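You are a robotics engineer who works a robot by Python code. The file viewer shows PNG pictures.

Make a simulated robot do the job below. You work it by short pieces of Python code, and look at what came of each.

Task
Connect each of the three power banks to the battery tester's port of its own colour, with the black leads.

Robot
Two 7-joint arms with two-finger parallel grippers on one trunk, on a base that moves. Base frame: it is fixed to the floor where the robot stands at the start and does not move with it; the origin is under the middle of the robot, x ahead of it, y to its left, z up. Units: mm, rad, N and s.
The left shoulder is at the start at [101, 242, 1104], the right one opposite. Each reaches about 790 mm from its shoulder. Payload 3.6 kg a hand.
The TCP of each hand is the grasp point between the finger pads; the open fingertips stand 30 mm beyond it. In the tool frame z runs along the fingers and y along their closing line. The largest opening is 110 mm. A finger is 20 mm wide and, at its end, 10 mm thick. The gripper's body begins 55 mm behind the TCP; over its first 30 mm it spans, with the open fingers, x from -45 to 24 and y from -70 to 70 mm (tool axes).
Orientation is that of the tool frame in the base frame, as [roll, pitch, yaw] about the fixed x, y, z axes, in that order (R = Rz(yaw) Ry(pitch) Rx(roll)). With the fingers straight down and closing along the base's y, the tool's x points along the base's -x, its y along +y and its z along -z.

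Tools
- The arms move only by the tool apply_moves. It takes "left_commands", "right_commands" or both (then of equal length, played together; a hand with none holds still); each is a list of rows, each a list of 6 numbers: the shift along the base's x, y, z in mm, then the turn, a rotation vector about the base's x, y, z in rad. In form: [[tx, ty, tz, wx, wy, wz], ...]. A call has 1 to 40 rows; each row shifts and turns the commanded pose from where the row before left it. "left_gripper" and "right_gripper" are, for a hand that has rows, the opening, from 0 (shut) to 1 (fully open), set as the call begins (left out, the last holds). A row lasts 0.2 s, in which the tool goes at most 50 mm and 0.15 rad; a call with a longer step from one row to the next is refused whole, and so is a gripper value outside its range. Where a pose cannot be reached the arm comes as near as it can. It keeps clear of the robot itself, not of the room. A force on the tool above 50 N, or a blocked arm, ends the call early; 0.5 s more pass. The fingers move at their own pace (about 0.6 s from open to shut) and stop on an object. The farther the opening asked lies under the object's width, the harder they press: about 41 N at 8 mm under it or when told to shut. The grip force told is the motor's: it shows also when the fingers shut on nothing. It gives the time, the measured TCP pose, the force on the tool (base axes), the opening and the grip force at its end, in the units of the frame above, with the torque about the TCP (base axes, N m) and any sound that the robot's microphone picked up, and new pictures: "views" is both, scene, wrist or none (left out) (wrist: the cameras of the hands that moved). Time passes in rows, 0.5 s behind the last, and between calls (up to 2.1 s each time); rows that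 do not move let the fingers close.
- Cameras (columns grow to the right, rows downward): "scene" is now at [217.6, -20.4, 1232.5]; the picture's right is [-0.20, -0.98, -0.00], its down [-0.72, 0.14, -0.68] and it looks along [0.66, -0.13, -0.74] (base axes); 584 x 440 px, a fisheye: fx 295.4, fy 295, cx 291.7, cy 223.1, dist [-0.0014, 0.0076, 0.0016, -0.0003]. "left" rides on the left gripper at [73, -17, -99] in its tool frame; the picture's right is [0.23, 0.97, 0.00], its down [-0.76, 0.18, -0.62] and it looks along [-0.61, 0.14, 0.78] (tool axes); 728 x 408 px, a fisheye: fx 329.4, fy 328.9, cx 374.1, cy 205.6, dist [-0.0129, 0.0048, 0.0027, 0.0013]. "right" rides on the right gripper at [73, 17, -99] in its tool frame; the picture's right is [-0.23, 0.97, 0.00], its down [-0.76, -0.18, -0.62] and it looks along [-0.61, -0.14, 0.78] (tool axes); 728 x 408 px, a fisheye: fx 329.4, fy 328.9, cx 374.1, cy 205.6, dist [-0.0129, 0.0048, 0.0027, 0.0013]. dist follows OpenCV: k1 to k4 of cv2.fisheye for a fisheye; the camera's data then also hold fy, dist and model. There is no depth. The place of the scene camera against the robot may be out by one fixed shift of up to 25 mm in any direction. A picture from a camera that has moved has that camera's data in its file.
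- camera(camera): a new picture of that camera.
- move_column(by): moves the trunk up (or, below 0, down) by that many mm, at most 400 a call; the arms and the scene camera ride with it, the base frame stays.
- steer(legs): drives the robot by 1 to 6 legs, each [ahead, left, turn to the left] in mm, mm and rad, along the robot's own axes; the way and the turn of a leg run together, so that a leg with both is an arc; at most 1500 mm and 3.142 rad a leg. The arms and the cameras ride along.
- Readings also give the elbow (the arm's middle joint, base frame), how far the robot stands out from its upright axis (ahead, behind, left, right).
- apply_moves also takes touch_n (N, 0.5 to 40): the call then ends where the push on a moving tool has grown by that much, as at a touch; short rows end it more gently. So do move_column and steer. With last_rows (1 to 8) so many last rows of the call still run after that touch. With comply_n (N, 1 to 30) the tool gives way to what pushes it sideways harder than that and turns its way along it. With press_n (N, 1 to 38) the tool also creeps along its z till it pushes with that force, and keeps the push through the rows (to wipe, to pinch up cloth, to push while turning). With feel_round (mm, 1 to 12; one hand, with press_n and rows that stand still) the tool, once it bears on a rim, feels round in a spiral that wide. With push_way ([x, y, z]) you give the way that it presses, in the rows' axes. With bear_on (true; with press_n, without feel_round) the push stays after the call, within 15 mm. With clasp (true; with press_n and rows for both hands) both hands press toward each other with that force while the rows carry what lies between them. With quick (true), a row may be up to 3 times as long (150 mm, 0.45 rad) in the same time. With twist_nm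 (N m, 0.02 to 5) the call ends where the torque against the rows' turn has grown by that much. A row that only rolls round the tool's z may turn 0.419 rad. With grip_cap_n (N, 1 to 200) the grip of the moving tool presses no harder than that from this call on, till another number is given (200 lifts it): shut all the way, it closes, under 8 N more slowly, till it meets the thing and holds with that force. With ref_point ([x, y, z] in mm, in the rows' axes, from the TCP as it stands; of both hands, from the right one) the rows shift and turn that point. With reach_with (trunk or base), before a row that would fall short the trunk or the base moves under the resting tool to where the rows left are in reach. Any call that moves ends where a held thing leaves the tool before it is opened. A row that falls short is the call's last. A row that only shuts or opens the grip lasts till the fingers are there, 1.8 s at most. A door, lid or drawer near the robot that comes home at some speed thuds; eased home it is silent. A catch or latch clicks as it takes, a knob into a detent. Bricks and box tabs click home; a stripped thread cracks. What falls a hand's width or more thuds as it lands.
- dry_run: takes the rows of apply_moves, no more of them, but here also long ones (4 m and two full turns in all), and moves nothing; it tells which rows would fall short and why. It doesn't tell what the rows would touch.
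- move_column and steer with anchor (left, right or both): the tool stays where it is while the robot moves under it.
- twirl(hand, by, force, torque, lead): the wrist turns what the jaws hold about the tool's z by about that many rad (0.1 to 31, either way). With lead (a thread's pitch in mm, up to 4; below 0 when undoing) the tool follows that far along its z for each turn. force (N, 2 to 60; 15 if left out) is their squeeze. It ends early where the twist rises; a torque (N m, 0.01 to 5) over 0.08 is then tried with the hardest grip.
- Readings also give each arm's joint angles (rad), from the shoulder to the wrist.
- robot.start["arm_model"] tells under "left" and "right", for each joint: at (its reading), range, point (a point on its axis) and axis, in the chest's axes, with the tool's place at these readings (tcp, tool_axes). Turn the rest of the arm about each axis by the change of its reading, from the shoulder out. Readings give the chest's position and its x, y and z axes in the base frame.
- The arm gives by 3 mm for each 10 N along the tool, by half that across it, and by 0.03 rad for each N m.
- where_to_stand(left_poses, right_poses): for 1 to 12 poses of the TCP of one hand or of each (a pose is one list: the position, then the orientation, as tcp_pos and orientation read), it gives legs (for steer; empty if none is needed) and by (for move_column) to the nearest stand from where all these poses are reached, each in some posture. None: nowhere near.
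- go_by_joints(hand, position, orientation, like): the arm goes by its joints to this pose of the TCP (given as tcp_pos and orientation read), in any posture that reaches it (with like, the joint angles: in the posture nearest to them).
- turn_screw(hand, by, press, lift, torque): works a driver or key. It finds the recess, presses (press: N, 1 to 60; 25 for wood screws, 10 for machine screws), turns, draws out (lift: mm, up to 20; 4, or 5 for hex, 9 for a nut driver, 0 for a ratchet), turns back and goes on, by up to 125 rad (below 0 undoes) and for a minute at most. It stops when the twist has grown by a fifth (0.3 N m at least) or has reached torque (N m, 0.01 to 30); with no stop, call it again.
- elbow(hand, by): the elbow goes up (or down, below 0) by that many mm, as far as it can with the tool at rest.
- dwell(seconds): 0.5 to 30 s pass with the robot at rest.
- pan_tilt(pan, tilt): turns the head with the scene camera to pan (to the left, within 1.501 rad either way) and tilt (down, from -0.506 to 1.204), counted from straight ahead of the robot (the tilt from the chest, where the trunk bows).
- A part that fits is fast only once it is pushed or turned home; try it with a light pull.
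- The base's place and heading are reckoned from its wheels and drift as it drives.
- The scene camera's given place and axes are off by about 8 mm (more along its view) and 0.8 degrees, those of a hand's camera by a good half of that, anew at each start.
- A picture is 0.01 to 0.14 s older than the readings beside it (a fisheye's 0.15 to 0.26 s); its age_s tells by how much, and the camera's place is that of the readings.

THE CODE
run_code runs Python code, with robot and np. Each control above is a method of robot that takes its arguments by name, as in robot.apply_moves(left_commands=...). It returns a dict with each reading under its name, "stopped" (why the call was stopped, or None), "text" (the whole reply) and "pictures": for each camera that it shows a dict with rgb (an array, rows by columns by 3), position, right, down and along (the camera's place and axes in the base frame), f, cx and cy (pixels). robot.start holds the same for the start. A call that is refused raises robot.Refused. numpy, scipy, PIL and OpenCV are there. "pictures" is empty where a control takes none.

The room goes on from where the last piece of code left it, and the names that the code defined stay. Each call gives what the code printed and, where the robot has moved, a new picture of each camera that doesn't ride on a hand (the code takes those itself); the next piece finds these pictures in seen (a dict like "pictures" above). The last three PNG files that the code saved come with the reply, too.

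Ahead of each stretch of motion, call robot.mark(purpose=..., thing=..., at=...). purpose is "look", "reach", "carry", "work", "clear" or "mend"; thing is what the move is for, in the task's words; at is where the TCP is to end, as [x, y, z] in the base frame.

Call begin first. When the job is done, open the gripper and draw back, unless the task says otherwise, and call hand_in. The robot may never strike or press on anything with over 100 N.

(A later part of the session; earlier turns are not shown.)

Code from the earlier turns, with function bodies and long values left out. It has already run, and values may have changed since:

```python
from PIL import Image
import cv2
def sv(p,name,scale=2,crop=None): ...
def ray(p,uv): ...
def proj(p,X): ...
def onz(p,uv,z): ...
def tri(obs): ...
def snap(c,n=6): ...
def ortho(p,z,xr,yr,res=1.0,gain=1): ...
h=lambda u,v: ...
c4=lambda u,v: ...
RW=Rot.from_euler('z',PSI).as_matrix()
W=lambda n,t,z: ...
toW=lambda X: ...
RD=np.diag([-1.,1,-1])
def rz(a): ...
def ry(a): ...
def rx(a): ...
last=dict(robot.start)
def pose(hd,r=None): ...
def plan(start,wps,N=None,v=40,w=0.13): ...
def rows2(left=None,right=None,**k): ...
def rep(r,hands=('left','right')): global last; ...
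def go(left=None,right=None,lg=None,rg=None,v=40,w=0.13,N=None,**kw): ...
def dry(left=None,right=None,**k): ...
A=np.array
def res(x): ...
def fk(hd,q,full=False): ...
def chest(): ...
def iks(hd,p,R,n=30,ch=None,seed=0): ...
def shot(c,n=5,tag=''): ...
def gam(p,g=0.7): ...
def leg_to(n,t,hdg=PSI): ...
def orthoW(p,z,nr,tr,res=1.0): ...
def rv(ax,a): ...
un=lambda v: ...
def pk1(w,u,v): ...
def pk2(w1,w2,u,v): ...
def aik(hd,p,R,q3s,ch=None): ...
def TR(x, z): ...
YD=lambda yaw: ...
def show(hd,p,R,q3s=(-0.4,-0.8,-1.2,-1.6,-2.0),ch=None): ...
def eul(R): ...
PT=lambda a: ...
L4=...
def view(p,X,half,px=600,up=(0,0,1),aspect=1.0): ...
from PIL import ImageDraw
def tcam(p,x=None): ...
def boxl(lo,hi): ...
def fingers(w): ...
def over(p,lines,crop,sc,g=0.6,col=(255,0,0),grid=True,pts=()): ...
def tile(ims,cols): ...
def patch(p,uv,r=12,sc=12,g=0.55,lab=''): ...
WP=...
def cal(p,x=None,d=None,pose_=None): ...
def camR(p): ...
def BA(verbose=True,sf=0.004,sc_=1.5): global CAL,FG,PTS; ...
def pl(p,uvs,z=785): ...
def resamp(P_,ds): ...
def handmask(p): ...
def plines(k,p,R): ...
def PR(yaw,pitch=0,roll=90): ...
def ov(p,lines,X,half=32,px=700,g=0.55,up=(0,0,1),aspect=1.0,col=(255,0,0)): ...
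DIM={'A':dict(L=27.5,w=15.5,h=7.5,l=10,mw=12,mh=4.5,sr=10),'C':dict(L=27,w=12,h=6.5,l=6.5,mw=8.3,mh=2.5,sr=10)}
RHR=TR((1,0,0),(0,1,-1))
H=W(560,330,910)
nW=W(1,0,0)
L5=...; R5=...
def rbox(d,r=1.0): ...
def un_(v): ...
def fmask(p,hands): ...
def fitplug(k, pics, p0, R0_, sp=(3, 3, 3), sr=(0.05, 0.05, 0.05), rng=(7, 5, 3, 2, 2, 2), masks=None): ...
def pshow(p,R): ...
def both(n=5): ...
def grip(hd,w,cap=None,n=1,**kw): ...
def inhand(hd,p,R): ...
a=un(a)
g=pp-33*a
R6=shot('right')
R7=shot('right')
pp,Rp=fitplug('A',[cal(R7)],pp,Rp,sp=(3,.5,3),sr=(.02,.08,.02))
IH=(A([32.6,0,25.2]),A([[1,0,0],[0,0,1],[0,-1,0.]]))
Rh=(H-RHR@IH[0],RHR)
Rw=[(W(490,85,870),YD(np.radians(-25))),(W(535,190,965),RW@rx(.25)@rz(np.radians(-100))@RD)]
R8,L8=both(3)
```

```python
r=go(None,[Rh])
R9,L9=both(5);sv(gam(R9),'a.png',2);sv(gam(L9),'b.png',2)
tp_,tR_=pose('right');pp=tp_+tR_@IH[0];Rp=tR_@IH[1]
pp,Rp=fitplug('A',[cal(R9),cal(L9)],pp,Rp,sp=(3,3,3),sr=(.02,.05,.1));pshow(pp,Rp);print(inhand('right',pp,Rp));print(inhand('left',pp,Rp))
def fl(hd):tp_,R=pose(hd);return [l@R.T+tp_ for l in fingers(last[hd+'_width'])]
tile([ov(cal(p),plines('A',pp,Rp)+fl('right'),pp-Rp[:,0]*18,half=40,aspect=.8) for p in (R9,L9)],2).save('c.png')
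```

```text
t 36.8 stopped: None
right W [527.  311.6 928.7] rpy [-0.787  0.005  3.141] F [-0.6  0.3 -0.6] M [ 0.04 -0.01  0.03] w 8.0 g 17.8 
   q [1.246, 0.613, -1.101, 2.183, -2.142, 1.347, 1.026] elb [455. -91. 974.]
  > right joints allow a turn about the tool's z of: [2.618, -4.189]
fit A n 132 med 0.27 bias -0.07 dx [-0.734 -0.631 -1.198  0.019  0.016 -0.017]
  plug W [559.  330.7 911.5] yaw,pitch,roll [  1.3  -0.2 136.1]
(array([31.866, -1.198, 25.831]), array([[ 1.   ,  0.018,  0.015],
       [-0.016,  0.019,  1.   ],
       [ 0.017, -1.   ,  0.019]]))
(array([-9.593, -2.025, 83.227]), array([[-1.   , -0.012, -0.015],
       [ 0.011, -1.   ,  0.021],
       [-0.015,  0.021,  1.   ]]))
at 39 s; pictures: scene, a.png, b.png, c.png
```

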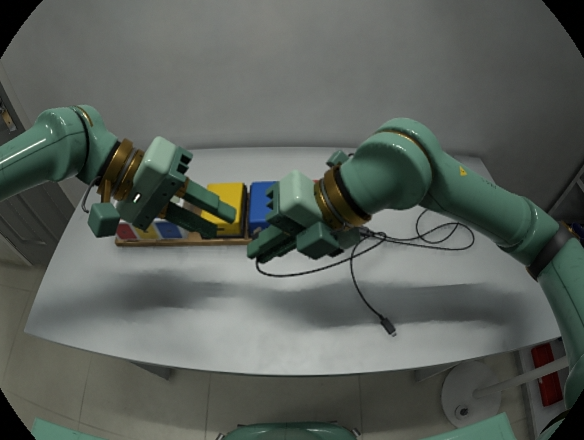

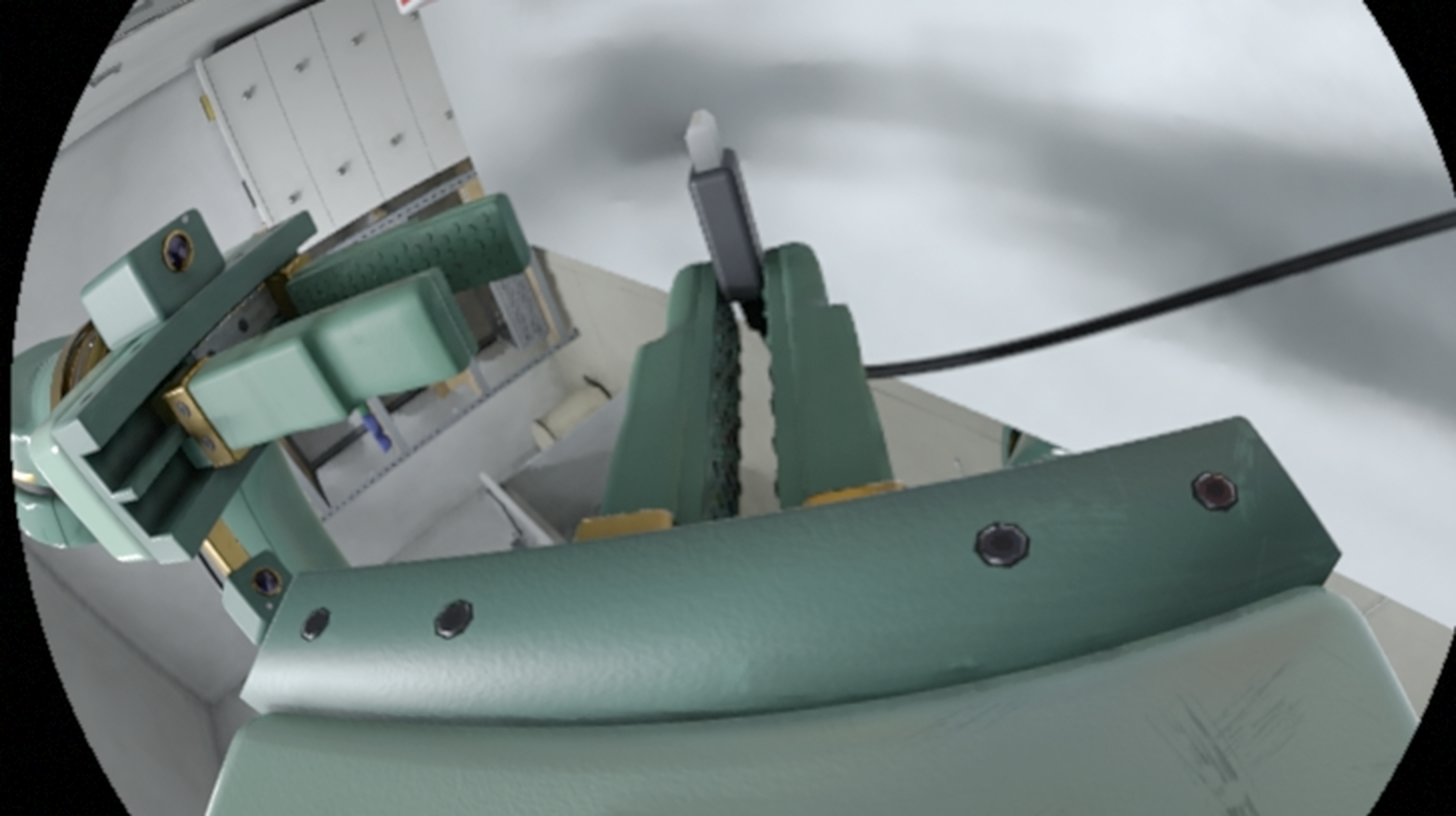

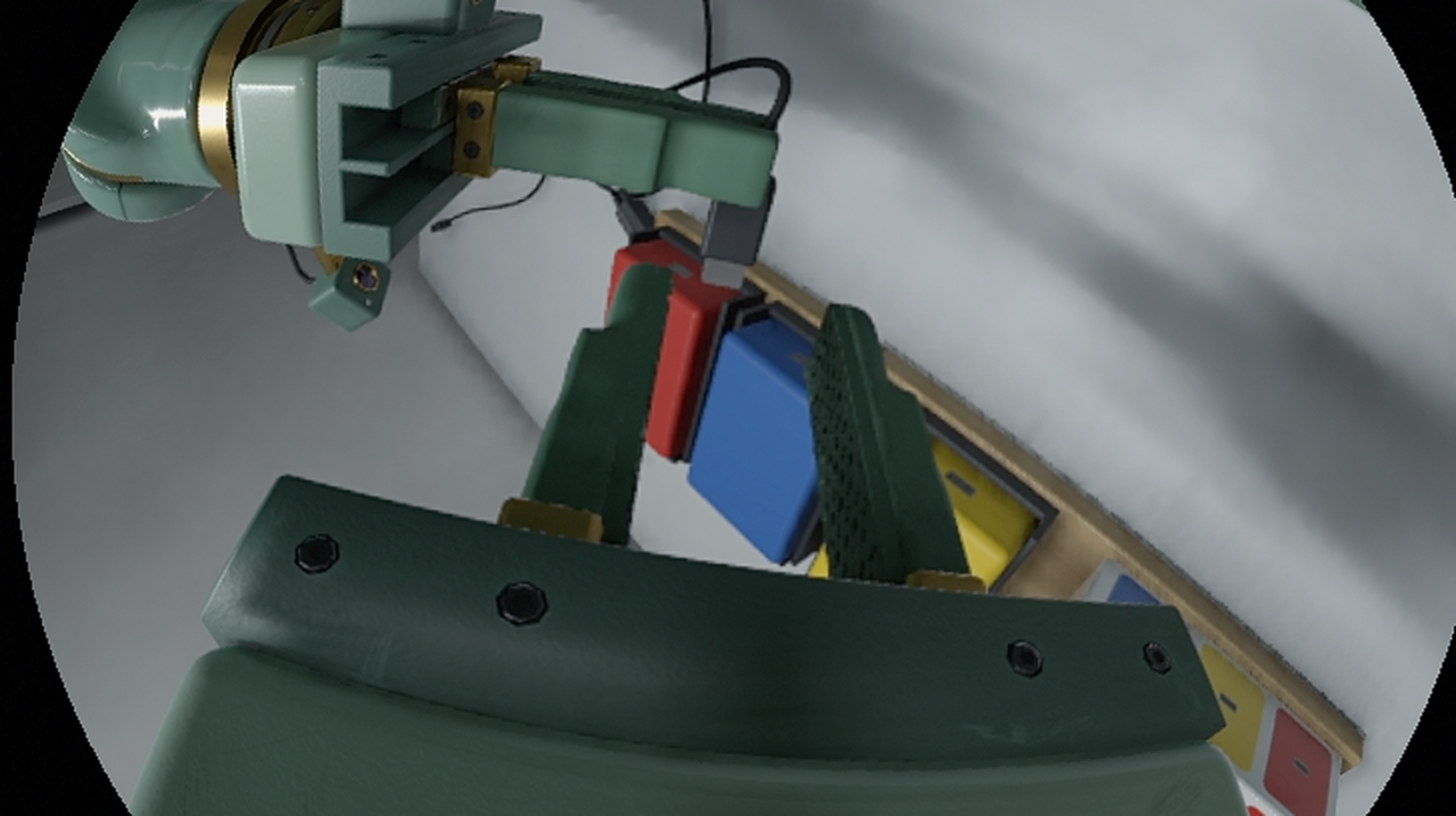

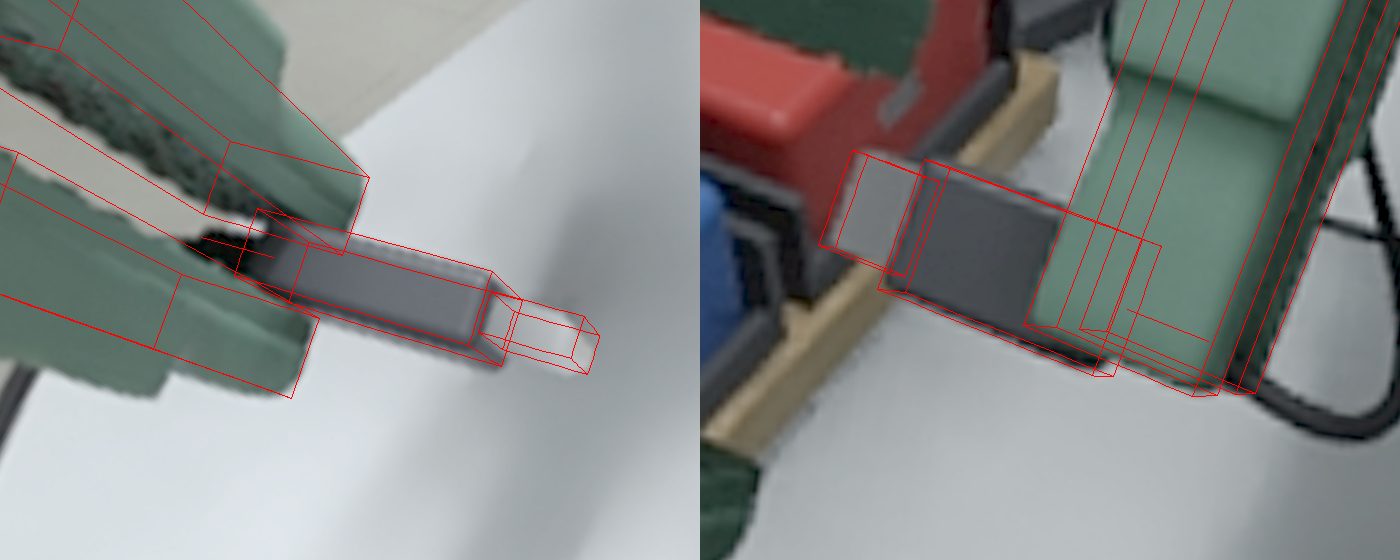

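```python
RLg=TR(-toW(Rp[:,0]),toW(pose('right')[1][:,1]))
Lg=(pp-RLg@A([-10.6,0,23]),RLg);print(toW(Lg[0]))
t=robot.dry_run(**rows2([Lg],None,v=20))['text'];print(t)
if 'every row' in t:
    robot.mark(purpose='reach',thing='first black lead, USB-A plug (pass to the left hand)',at=Lg[0].tolist())
    r=go([Lg],None,v=20)
    R10,L10=both(5)
    pp,Rp=fitplug('A',[cal(R10),cal(L10)],pp,Rp,sp=(1,1,1),sr=(.01,.02,.02));pshow(pp,Rp);print(inhand('right',pp,Rp));print(inhand('left',pp,Rp),inhand('left',*pose('right'))[0])
    tile([ov(cal(p),plines('A',pp,Rp),pp-Rp[:,0]*18,half=40,aspect=.8) for p in (R10,L10)],2).save('c.png')
```

```text
[548.311 346.816 927.823]
every row is in reach
t 40.0 stopped: None
left W [549.  344.1 925. ] rpy [-0.789  0.01   0.011] F [-0.3 -0.6 -0.3] M [-0.02  0.    0.02] w 32.9 g 0.1 
   q [1.717, 0.785, -1.623, 2.129, 1.925, -0.871, 1.48] elb [ 452.  754. 1081.]
  > left joints allow a turn about the tool's z of: [4.712, -2.443]
fit A n 49 med 0.11 bias 0.0 dx [-1.181  0.729  0.899 -0.     0.002  0.001]
  plug W [557.8 329.5 911.3] yaw,pitch,roll [  1.3  -0.3 136.1]
(array([30.581, -0.284, 25.231]), array([[ 1.   ,  0.015,  0.016],
       [-0.016,  0.02 ,  1.   ],
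       [ 0.015, -1.   ,  0.02 ]]))
(array([-8.798, -0.68 , 19.975]), array([[-1.   ,  0.003, -0.019],
       [-0.003, -1.   ,  0.023],
       [-0.019,  0.023,  1.   ]])) [ 22.23  -25.356  20.443]
at 40 s; pictures: scene, c.png
```

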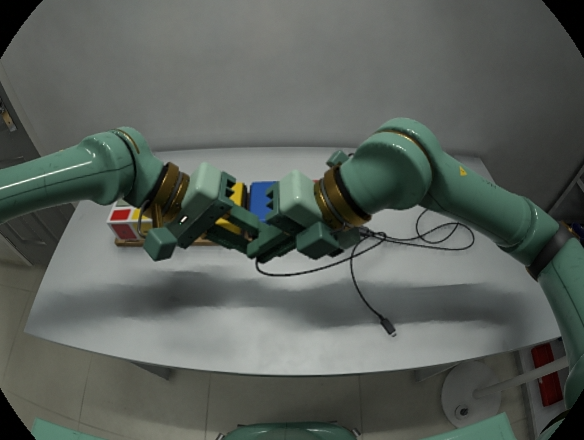

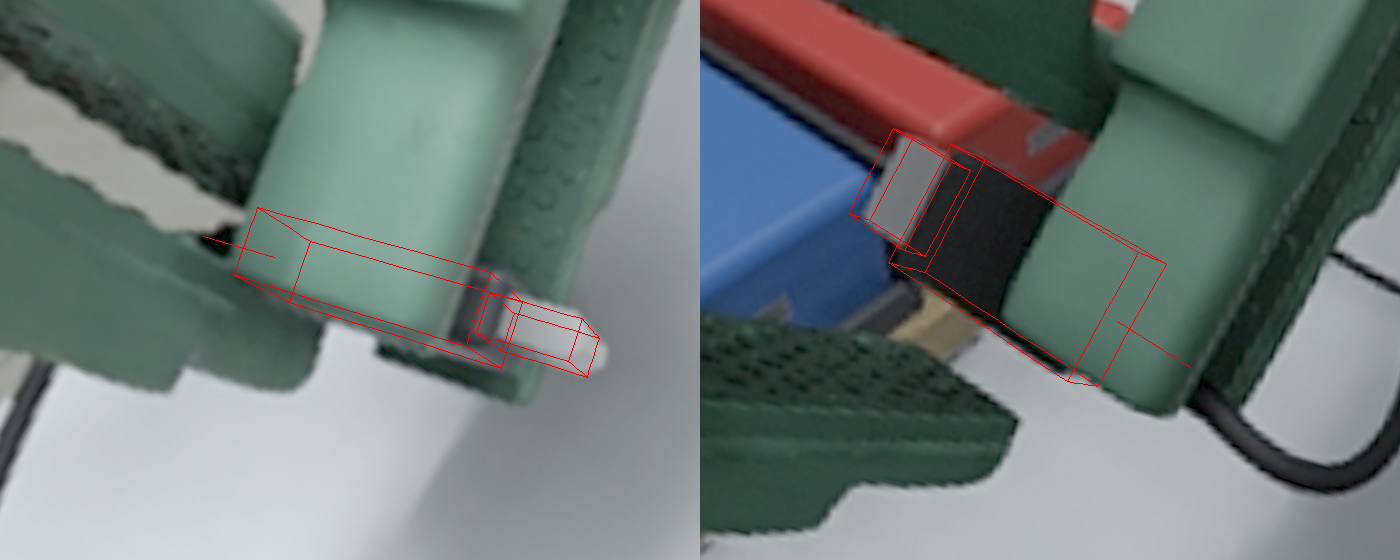

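```python
print(L10['pose'][1].T@(L10['position']-L10['pose'][0]))
d=pose('left')[1]@A([1.0,-0.9,-1.5])
r=rep(robot.apply_moves(left_commands=[[*d,0,0,0]]+[[0]*6]*5,left_gripper=0,grip_cap_n=200),['left','right'])
R11,L11=both(5);print(inhand('left',*pose('right'))[0])
tile([ov(cal(p),[],pp-Rp[:,0]*18,half=40,aspect=.8) for p in (R11,L11)],2).save('c.png')
```

```text
[  73.852  -17.6   -101.414]
t 41.3 stopped: None
left W [547.1 345.5 927.3] rpy [-0.785  0.01   0.014] F [ 3.2 -0.5 -0.1] M [ 0.04 -0.05  0.03] w 15.7 g 40.8 
   q [1.721, 0.789, -1.623, 2.135, 1.925, -0.873, 1.485] elb [ 454.  754. 1082.]
right W [526.8 311.4 929. ] rpy [-0.786  0.005 -3.14 ] F [-1.8 -0.1  0.6] M [ 0.   -0.01  0.07] w 8.0 g 18.0 
   q [1.246, 0.614, -1.1, 2.183, -2.14, 1.347, 1.023] elb [455. -91. 974.]
  > left joints allow a turn about the tool's z of: [4.712, -2.443]
[ 20.884 -24.973  22.825]
at 41 s; pictures: scene, c.png
```

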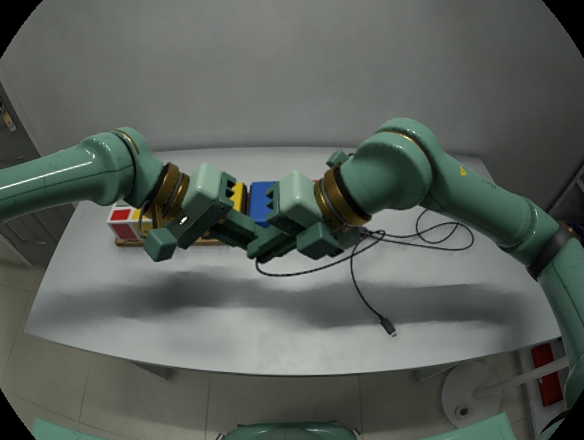

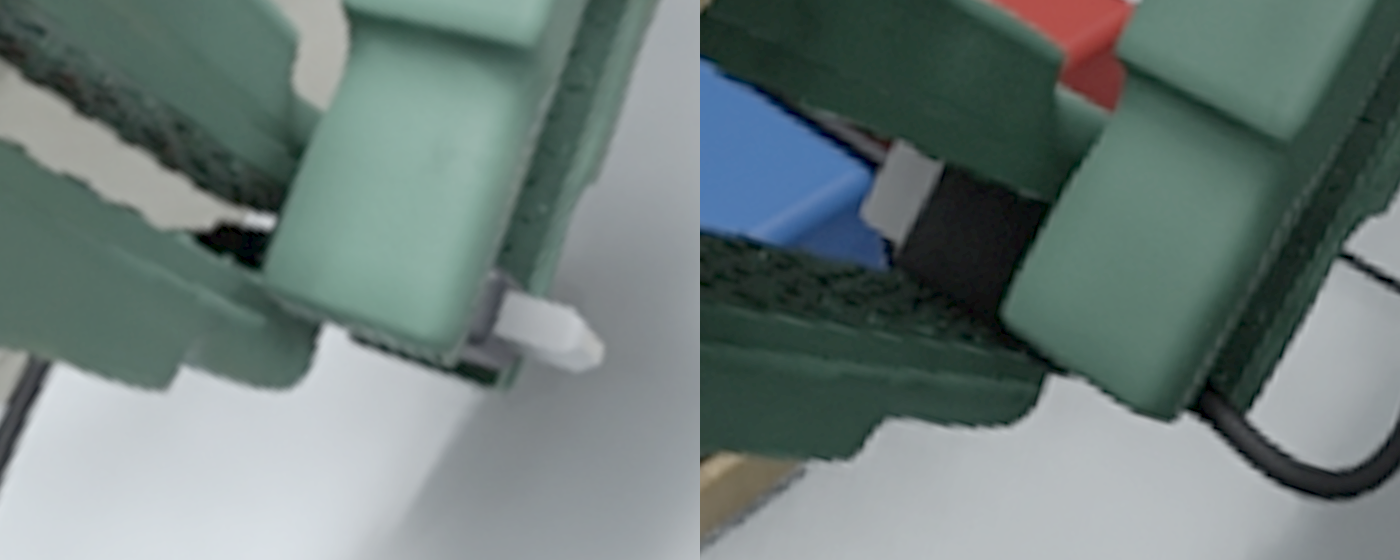

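```python
IL=(A([-11.6,0,22.6]),A([[-1,0,0],[0,-1,0],[0,0,1.]]))
pr_,Rr_=pose('right')
RV=TR((.82,-.57,0),(.5,.74,-.45))
robot.mark(purpose='clear',thing='first black lead, USB-A plug',at=W(545,270,950).tolist())
rows=[[0]*6]*2+plan(pose('right'),[(pr_-Rr_[:,2]*50-Rr_[:,0]*6,Rr_)],v=25).tolist()
r=rep(robot.apply_moves(right_commands=rows,right_gripper=26/110))
R12,L12=both(5)
tp_,tR_=pose('left');pp=tp_+tR_@IL[0];Rp=tR_@IL[1]
tile([ov(cal(p),plines('A',pp,Rp),pp-Rp[:,0]*14,half=35,aspect=.8) for p in (R12,L12)],2).save('c.png')
Lp=(PTS['py']-nW*25-YD(0)@IL[0],YD(0));print(toW(Lp[0]))
dry([Lp],[(W(565,315,895),RV)])
```

```text
t 43.4 stopped: None
left W [546.7 345.6 927.6] rpy [-0.785  0.01   0.012] F [-0.5 -0.4  0. ] M [0.   0.   0.02] w 15.7 g 40.7 
   q [1.721, 0.791, -1.621, 2.136, 1.927, -0.873, 1.484] elb [ 456.  753. 1080.]
right W [521.  276.7 964.1] rpy [-0.786  0.005 -3.14 ] F [0.2 0.1 0.6] M [ 0.    0.   -0.02] w 25.9 g 0.1 
   q [1.286, 0.719, -1.011, 2.258, -2.023, 1.401, 0.997] elb [ 444. -119.  992.]
  > right joints allow a turn about the tool's z of: [2.618, -4.014]
[599.847 406.75  847.283]
9 rows: every row is in reach
at 43 s; pictures: scene, c.png
```

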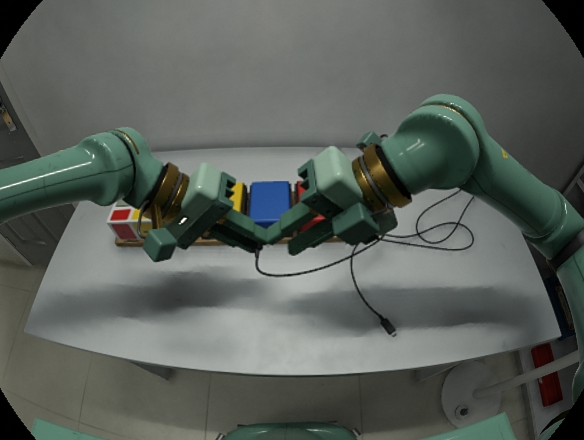

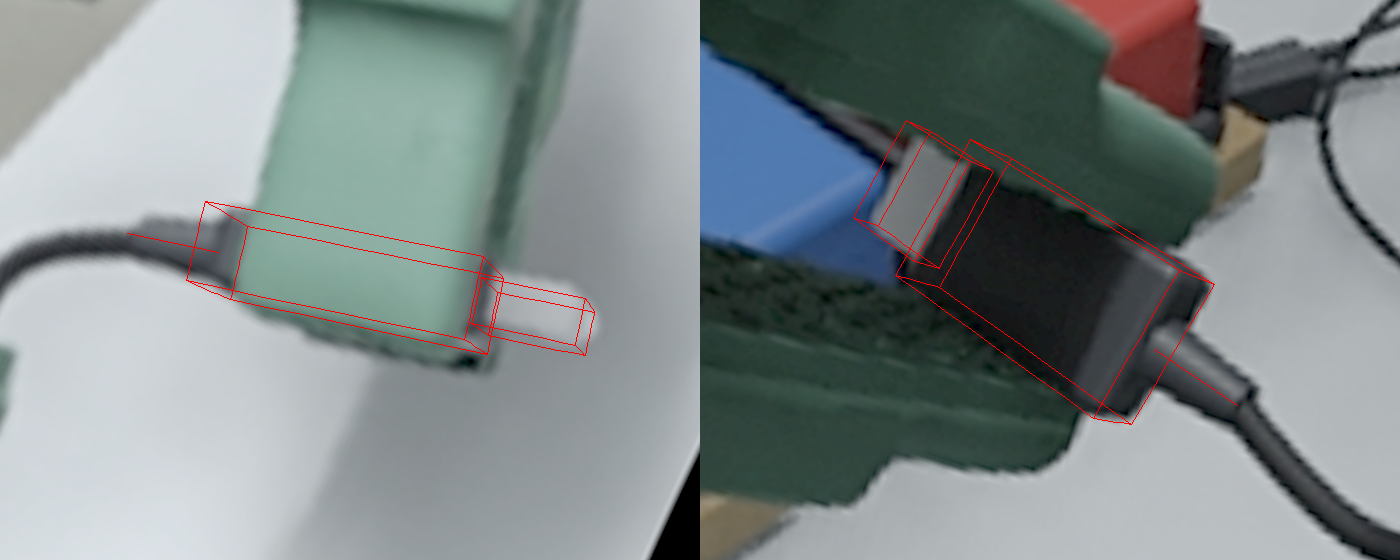

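```python
IL=(A([-11.6,0,21.8]),IL[1])
Lp=(PTS['py']-nW*26-YD(0)@IL[0],YD(0))
robot.mark(purpose='carry',thing='first black lead to the yellow power bank',at=Lp[0].tolist())
r=go([Lp],[(W(565,315,895),RV)])
R13,L13=both(6);sv(gam(R13),'a.png',2);sv(gam(L13),'b.png',2)
def portl(X,k='A'):
    w_,h_=(6.3,2.55) if k=='A' else (4.3,1.4)
    return [A([X+W(0,a*w_,b*h_) for a,b in((1,1),(1,-1),(-1,-1),(-1,1),(1,1))])]
def held():
    tp_,tR_=pose('left');return tp_+tR_@IL[0],tR_@IL[1]
pp,Rp=held();pshow(pp,Rp)
tile([ov(cal(p),plines('A',pp,Rp)+portl(PTS['py']),pp-Rp[:,0]*0,half=42,aspect=.9) for p in (R13,L13)],2).save('c.png')
```

```text
t 47.7 stopped: None
left W [600.9 408.  846.7] rpy [-0.003  0.003  0.   ] F [ 0.1 -0.7  0.4] M [-0.01 -0.03  0.01] w 15.7 g 40.9 
   q [1.943, 0.449, -1.965, 1.815, 2.039, -1.442, 1.74] elb [ 509.  662. 1137.]
right W [562.8 311.8 894.8] rpy [-1.104 -0.007  2.54 ] F [-0.7 -0.5 -0.1] M [ 0.03 -0.01  0.03] w 25.9 g 0.1 
   q [2.073, 0.454, -2.363, 2.306, -0.038, -0.883, 0.719] elb [ 501.  -47. 1164.]
  > left joints allow a turn about the tool's z of: [5.061, -1.571]
  > right joints allow a turn about the tool's z of: [4.538, -4.014]
  plug W [612.4 407.9 824.9] yaw,pitch,roll [  0.    0.2 179.9]
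at 48 s; pictures: scene, a.png, b.png, c.png
```

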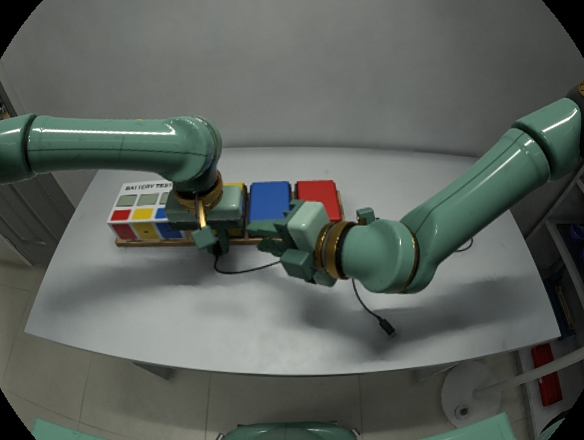

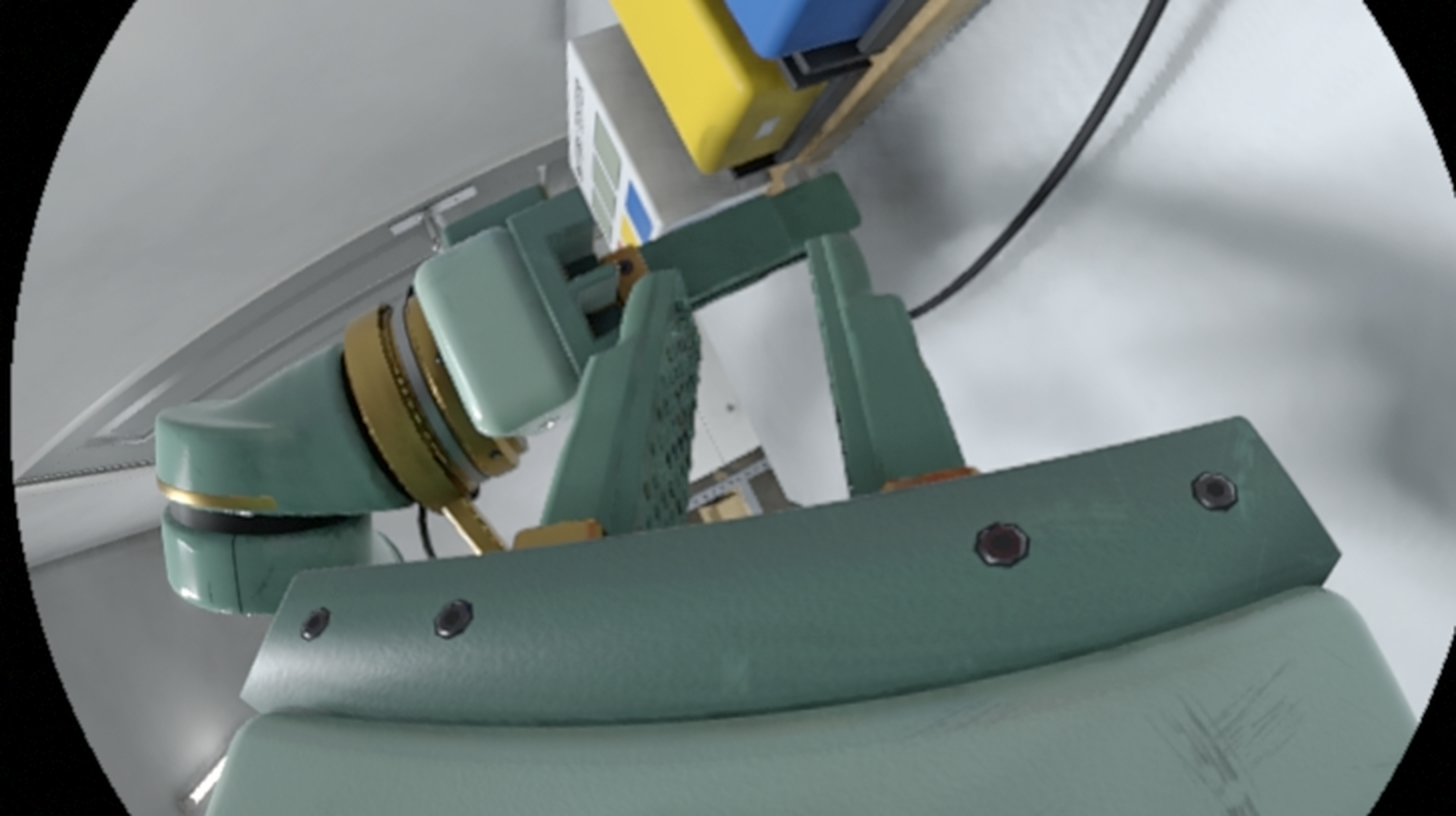

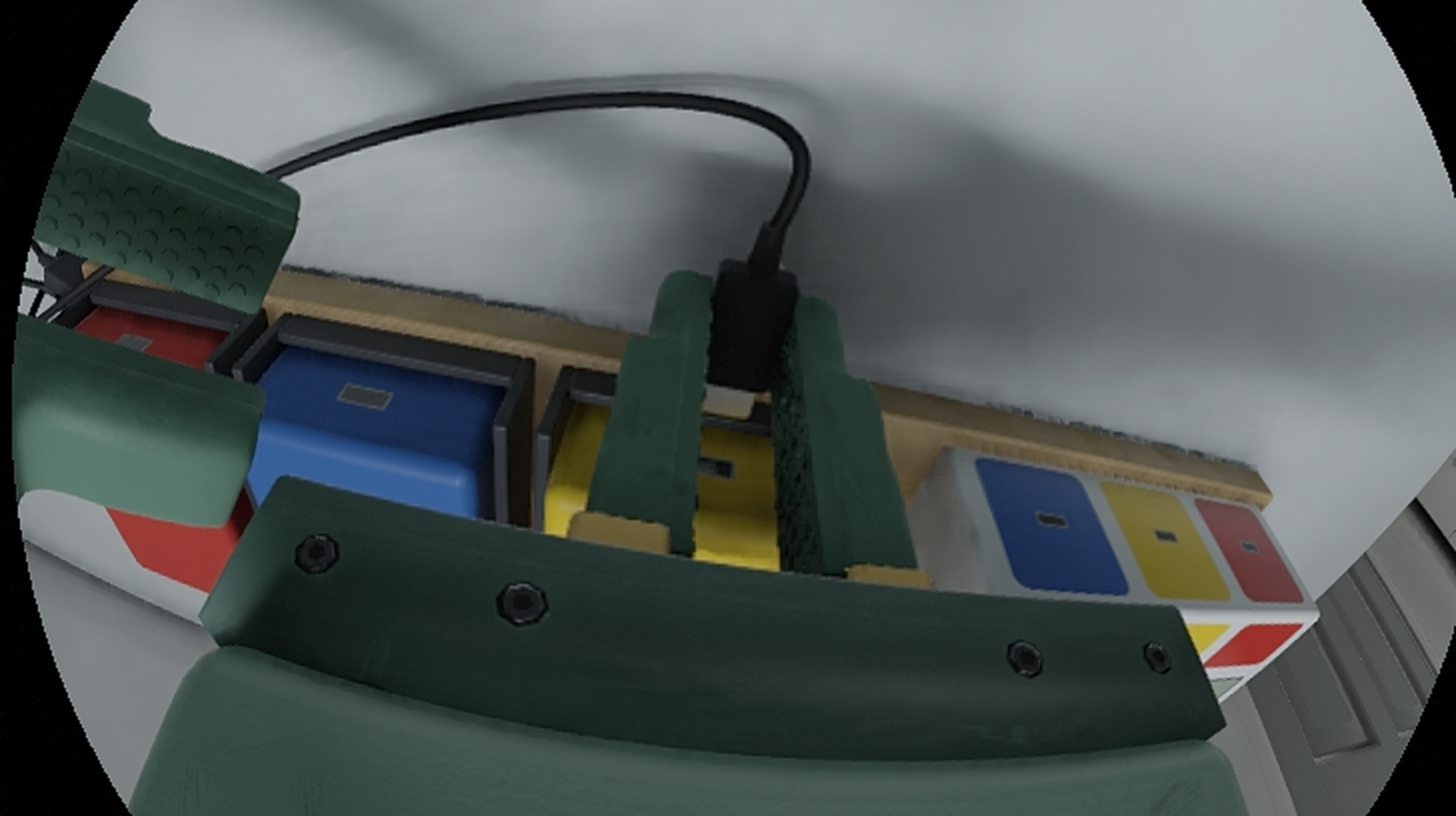

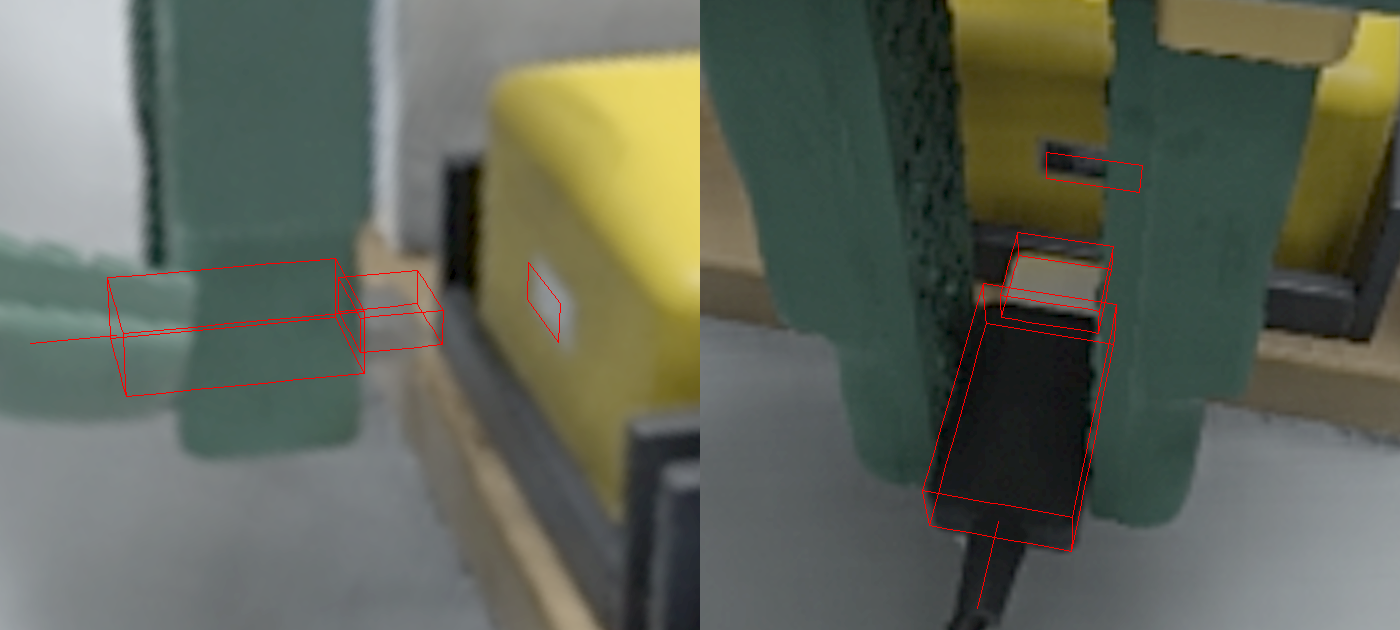

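```python
def face(p,X,hw=14,hh=9,res=0.05):
    U,V=np.meshgrid(np.arange(hw,-hw,-res),np.arange(hh,-hh,-res))
    uv=proj(p,X+np.stack([0*U,U,V],-1)@RW.T).astype(np.float32)
    return cv2.remap(p['rgb'],uv[...,0],uv[...,1],cv2.INTER_CUBIC)
def faceim(p,X,k,hw=12,hh=8,res=.06,lab=''):
    im=Image.fromarray(gam(face(p,X,hw,hh,res),.55));d=ImageDraw.Draw(im);w_,h_=(6.3,2.55) if k=='A' else (4.3,1.4)
    d.rectangle([(hw-w_)/res,(hh-h_)/res,(hw+w_)/res,(hh+h_)/res],outline=(255,0,255));d.text((2,2),lab,fill=(255,255,255));return im
def portfind(p,X,k):
    # centroid of the unsaturated (grey) patch on the coloured face
    q=cal(p)
    for _ in range(2):
        hw,hh=(10.5,6.5) if k=='A' else (8,5.5);im=face(q,X,hw,hh,.1).astype(float);ch=im-im.mean(2,keepdims=True)
        U,V=np.meshgrid(np.arange(hw,-hw,-.1),np.arange(hh,-hh,-.1));bd=(abs(U)>hw-1)|(abs(V)>hh-1);c=un(ch[bd].mean(0));s=ch@c
        co=np.linalg.lstsq(np.c_[np.ones(bd.sum()),U[bd],V[bd]],s[bd],rcond=None)[0];w_=np.clip((0.8-s/(co[0]+co[1]*U+co[2]*V))/.5,0,1)
        X=X+W(0,(w_*U).sum()/w_.sum(),(w_*V).sum()/w_.sum())
    return proj(q,X)
KK=dict(pr='A',pb='A',py='A',tb='C',ty='C',tr='C')
for k in KK: WP[k]=[(p,portfind(p,PTS[k],KK[k]) if p is L4 else uv) for p,uv in WP[k]]
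for p,ks in ((L5,['py','ty','tr']),(L13,['pb','tb','ty','tr']),(R5,['pb']),(R13,['py'])):
    for k in ks: uv=portfind(p,PTS[k],KK[k]);print(k,uv*2+.5,uv-proj(cal(p),PTS[k]));WP[k].append((p,uv))
WP['pr'].append((R8,h(995,62)));WP['tray'].append((R8,h(1003,195)));WP['tray'].append((L5,h(659,212)))
WP['A1'].append((L5,h(594,240)));WP['C1'].append((L5,h(583,281)))
BA()
pp,Rp=held()
tile([ov(cal(p),ls,pp+Rp[:,0]*12,half=20,aspect=.8,g=.6) for ls in ([],plines('A',pp,Rp)+portl(PTS['py'])) for p in (R13,L13)],2).save('c.png')
tile([faceim(cal(p),PTS[k],KK[k],lab=k) for p,k in ((L4,'py'),(L13,'py'),(R13,'py'),(L4,'pb'),(L13,'pb'),(L4,'pr'),(L13,'tb'),(L13,'ty'),(L13,'tr'))],3).save('a.png')
print(L13['d'],R13['d'])
```

```text
py [958.758 482.886] [-0.16   1.499]
ty [1225.509  701.738] [-0.287  2.05 ]
tr [1300.767  766.643] [0.924 2.817]
pb [364.396 396.053] [0.903 2.199]
tb [1051.45   519.693] [-0.746  1.189]
ty [1165.634  535.725] [-0.78   1.149]
tr [1249.309  546.602] [-0.439  1.199]
pb [1431.674  446.113] [-0.212 -0.429]
py [766.435 127.952] [-0.511 -1.336]
rms [0.84, 0.39, 1.14, 0.72]
L [ 0.988  0.104  3.056 -0.004  0.003 -0.002  0.    -1.178 -0.407] 
R [-6.05  -2.875  2.283  0.001  0.004  0.006  0.003 -0.384 -0.83 ] 
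sd [0.418 0.201 0.549 0.003 0.004 0.001 0.002 1.209 0.877] 
finger [ 9.573  1.082 30.161  0.09 ] screw [ 23.554 -64.365  25.234  45.979] odo [ 4.089  9.152 -0.004]
pr [635.2 227.4 825.1] [0.4 0.4 0.6]
pb [636.8 316.7 824. ] [0.4 0.3 0.5]
py [637.3 406.9 824.6] [0.4 0.3 0.5]
tb [634.9 506.8 827.5] [1.  0.6 0.8]
ty [635.3 556.7 827.5] [0.6 0.5 0.6]
tr [635.6 606.9 827.4] [0.7 0.7 0.7]
FL [418.6 848.  779.7] [1.4 2.3 2.3]
BR [ 903.9 -293.3  779.9] [3.5 4.3 4.5]
tray [628.  173.  798.5] [0.3 0.3 0.6]
A1 [685.   98.1 788.6] [0.3 0.4 0.7]
C1 [724.5  90.6 787.5] [0.4 0.4 0.7]
A3 [452.6  75.1 789.5] [0.6 0.6 0.8]
C3 [458.8 114.4 787.6] [0.5 0.6 0.8]
[-0.443  0.101 -0.009  0.    -0.    -0.   ] [-0.02   0.062  0.076  0.    -0.     0.   ]
at 48 s; pictures: c.png, a.png
```

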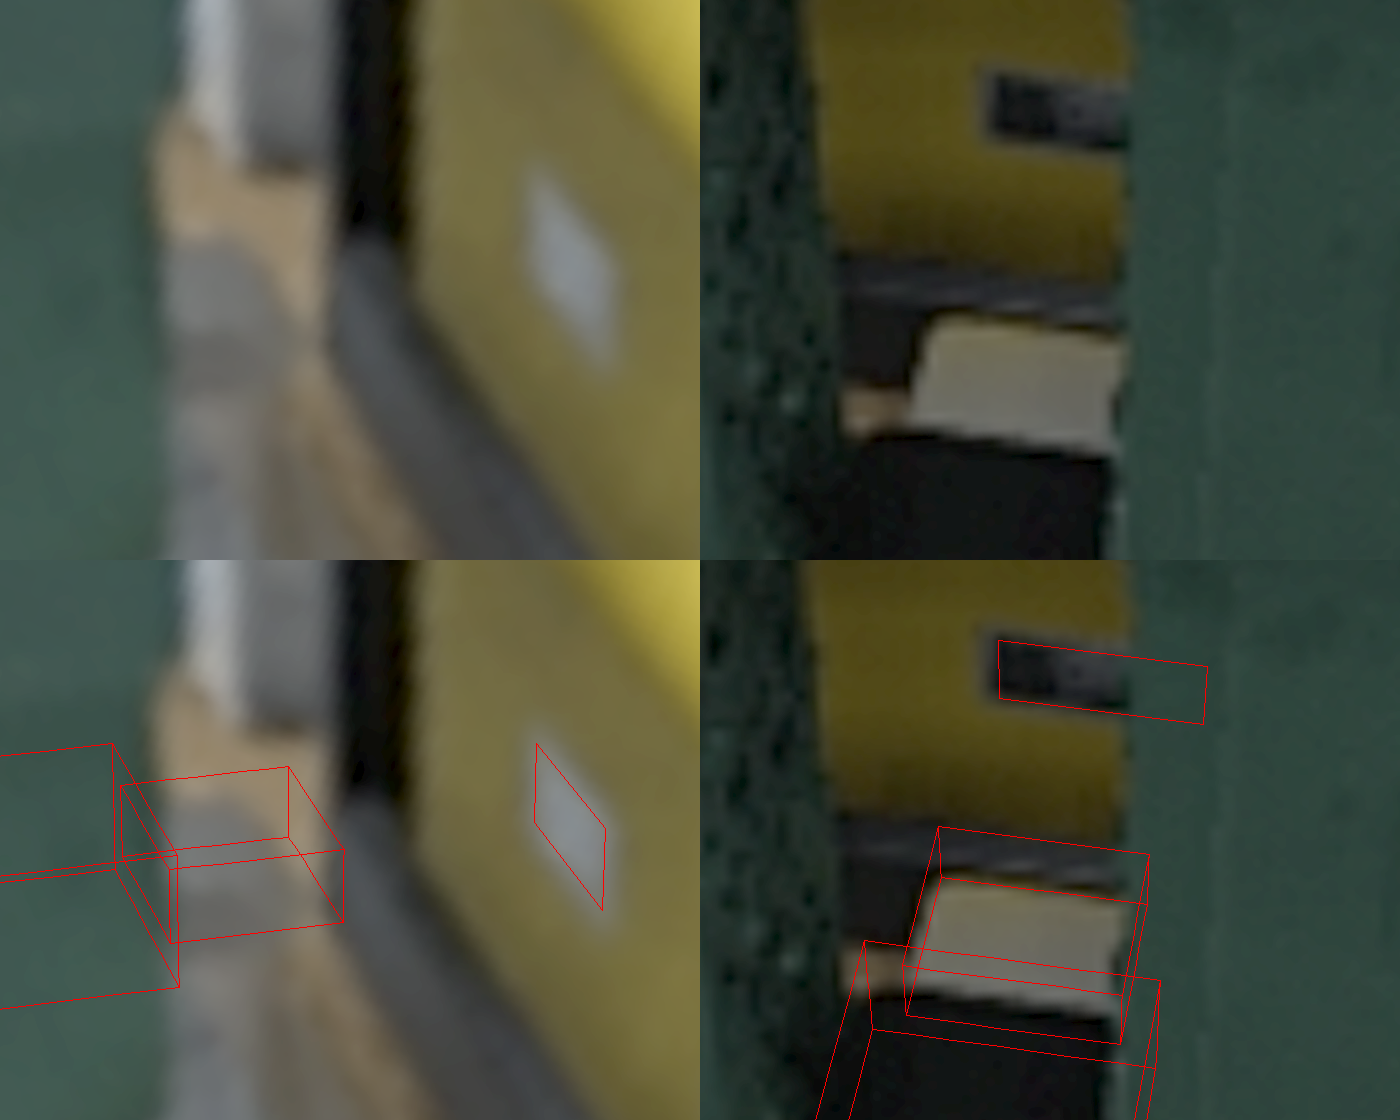

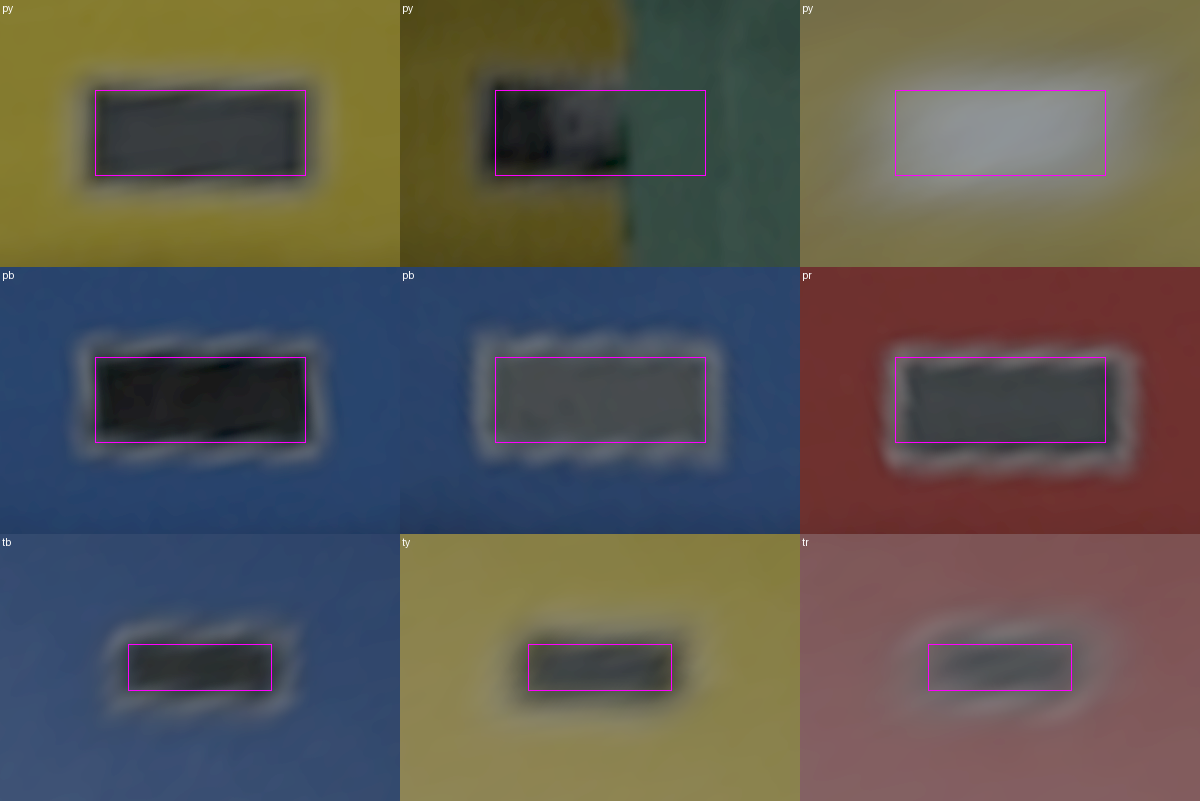

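```python
def shift(hd,ds,**kw):
    return rep(robot.apply_moves(**{hd+'_commands':[[*W(*d[:3]),*(W(*d[3:]) if len(d)>3 else (0,0,0))] for d in ds]},**kw),[hd])
robot.mark(purpose='work',thing='USB-A plug into the yellow power bank',at=W(627,407.5,847.7).tolist())
r=shift('left',[(4,-.2,.4),(4,-.1,.4),(3,0,0),(2,0,0)]+[(1.5,0,0)]*7,touch_n=3)
R14,L14=both(5);pp,Rp=held()
tile([ov(cal(p),ls,PTS['py']-nW*6,half=20,aspect=.8,g=.6) for ls in ([],) for p in (R14,L14)],2).save('c.png')
```

```text
t 50.2 stopped: stopped in row 10 (left hand): the force on the tool changed by as much as was asked; the commanded pose now lies on the row's line, as far along as the tool got
left W [617.9 407.1 847.1] rpy [-0.005  0.003  0.   ] F [ 0.2  0.5 -0.2] M [-0.01  0.09  0.01] w 15.9 g 40.7 
   q [1.93, 0.433, -1.951, 1.737, 2.065, -1.457, 1.681] elb [ 505.  657. 1132.]
  > left joints allow a turn about the tool's z of: [5.236, -1.745]
  > stopped in row 10 (left hand): the force on the tool changed by as much as was asked; the commanded pose now lies on the row's line, as far along as the tool got
at 50 s; pictures: scene, c.png
```

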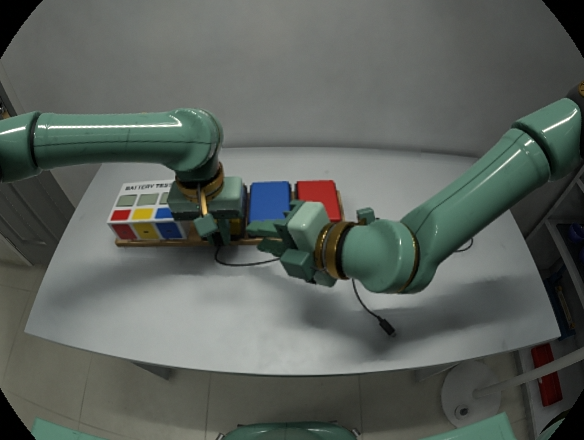

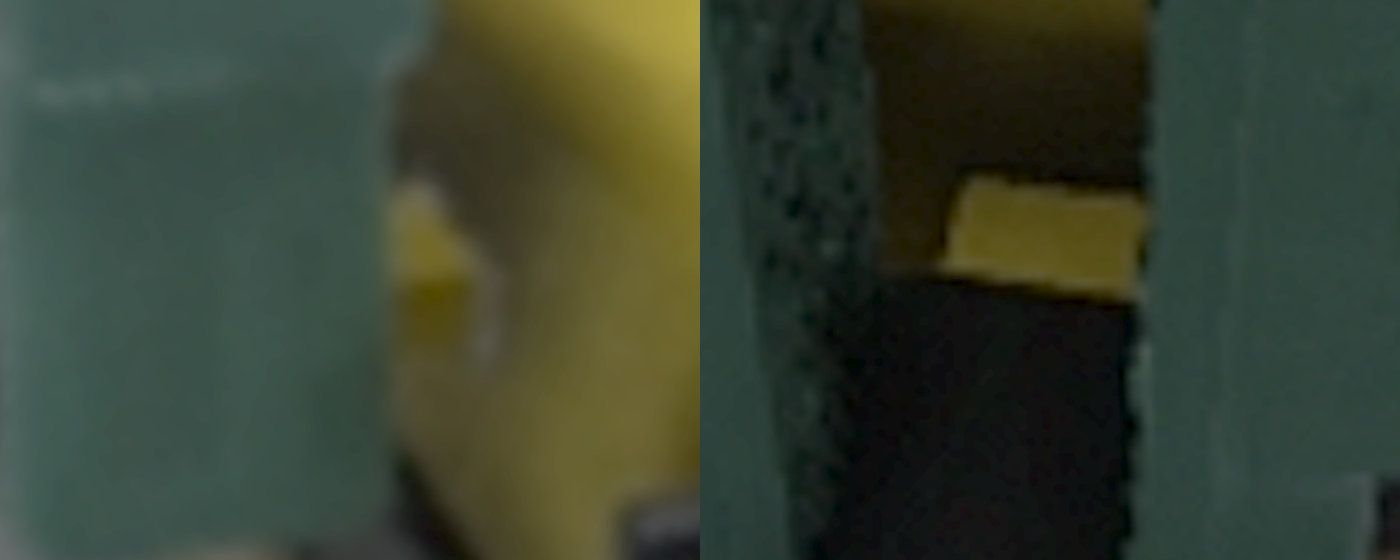

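```python
r=shift('left',[(1.5,0,0)]*7+[(0,0,0)]*2,touch_n=20)
R15,L15=both(5);pp,Rp=held()
tile([ov(cal(p),ls,PTS['py']-nW*6,half=20,aspect=.8,g=.6) for ls in ([],) for p in (R15,L15)],2).save('c.png')
for k in ('pb','tb'):print(k,portfind(L15,PTS[k],KK[k])-proj(cal(L15),PTS[k]))
```

```text
t 52.1 stopped: None
left W [625.4 407.  848.9] rpy [-0.003  0.017 -0.004] F [-9.5 -0.7  0.1] M [-0.03  0.25 -0.06] w 15.9 g 41.2 
   q [1.922, 0.421, -1.946, 1.691, 2.089, -1.47, 1.648] elb [ 510.  654. 1130.]
  > left joints allow a turn about the tool's z of: [5.236, -1.745]
  > heard: snap
pb [-1.497  0.234]
tb [0.742 1.497]
at 52 s; pictures: scene, c.png
```

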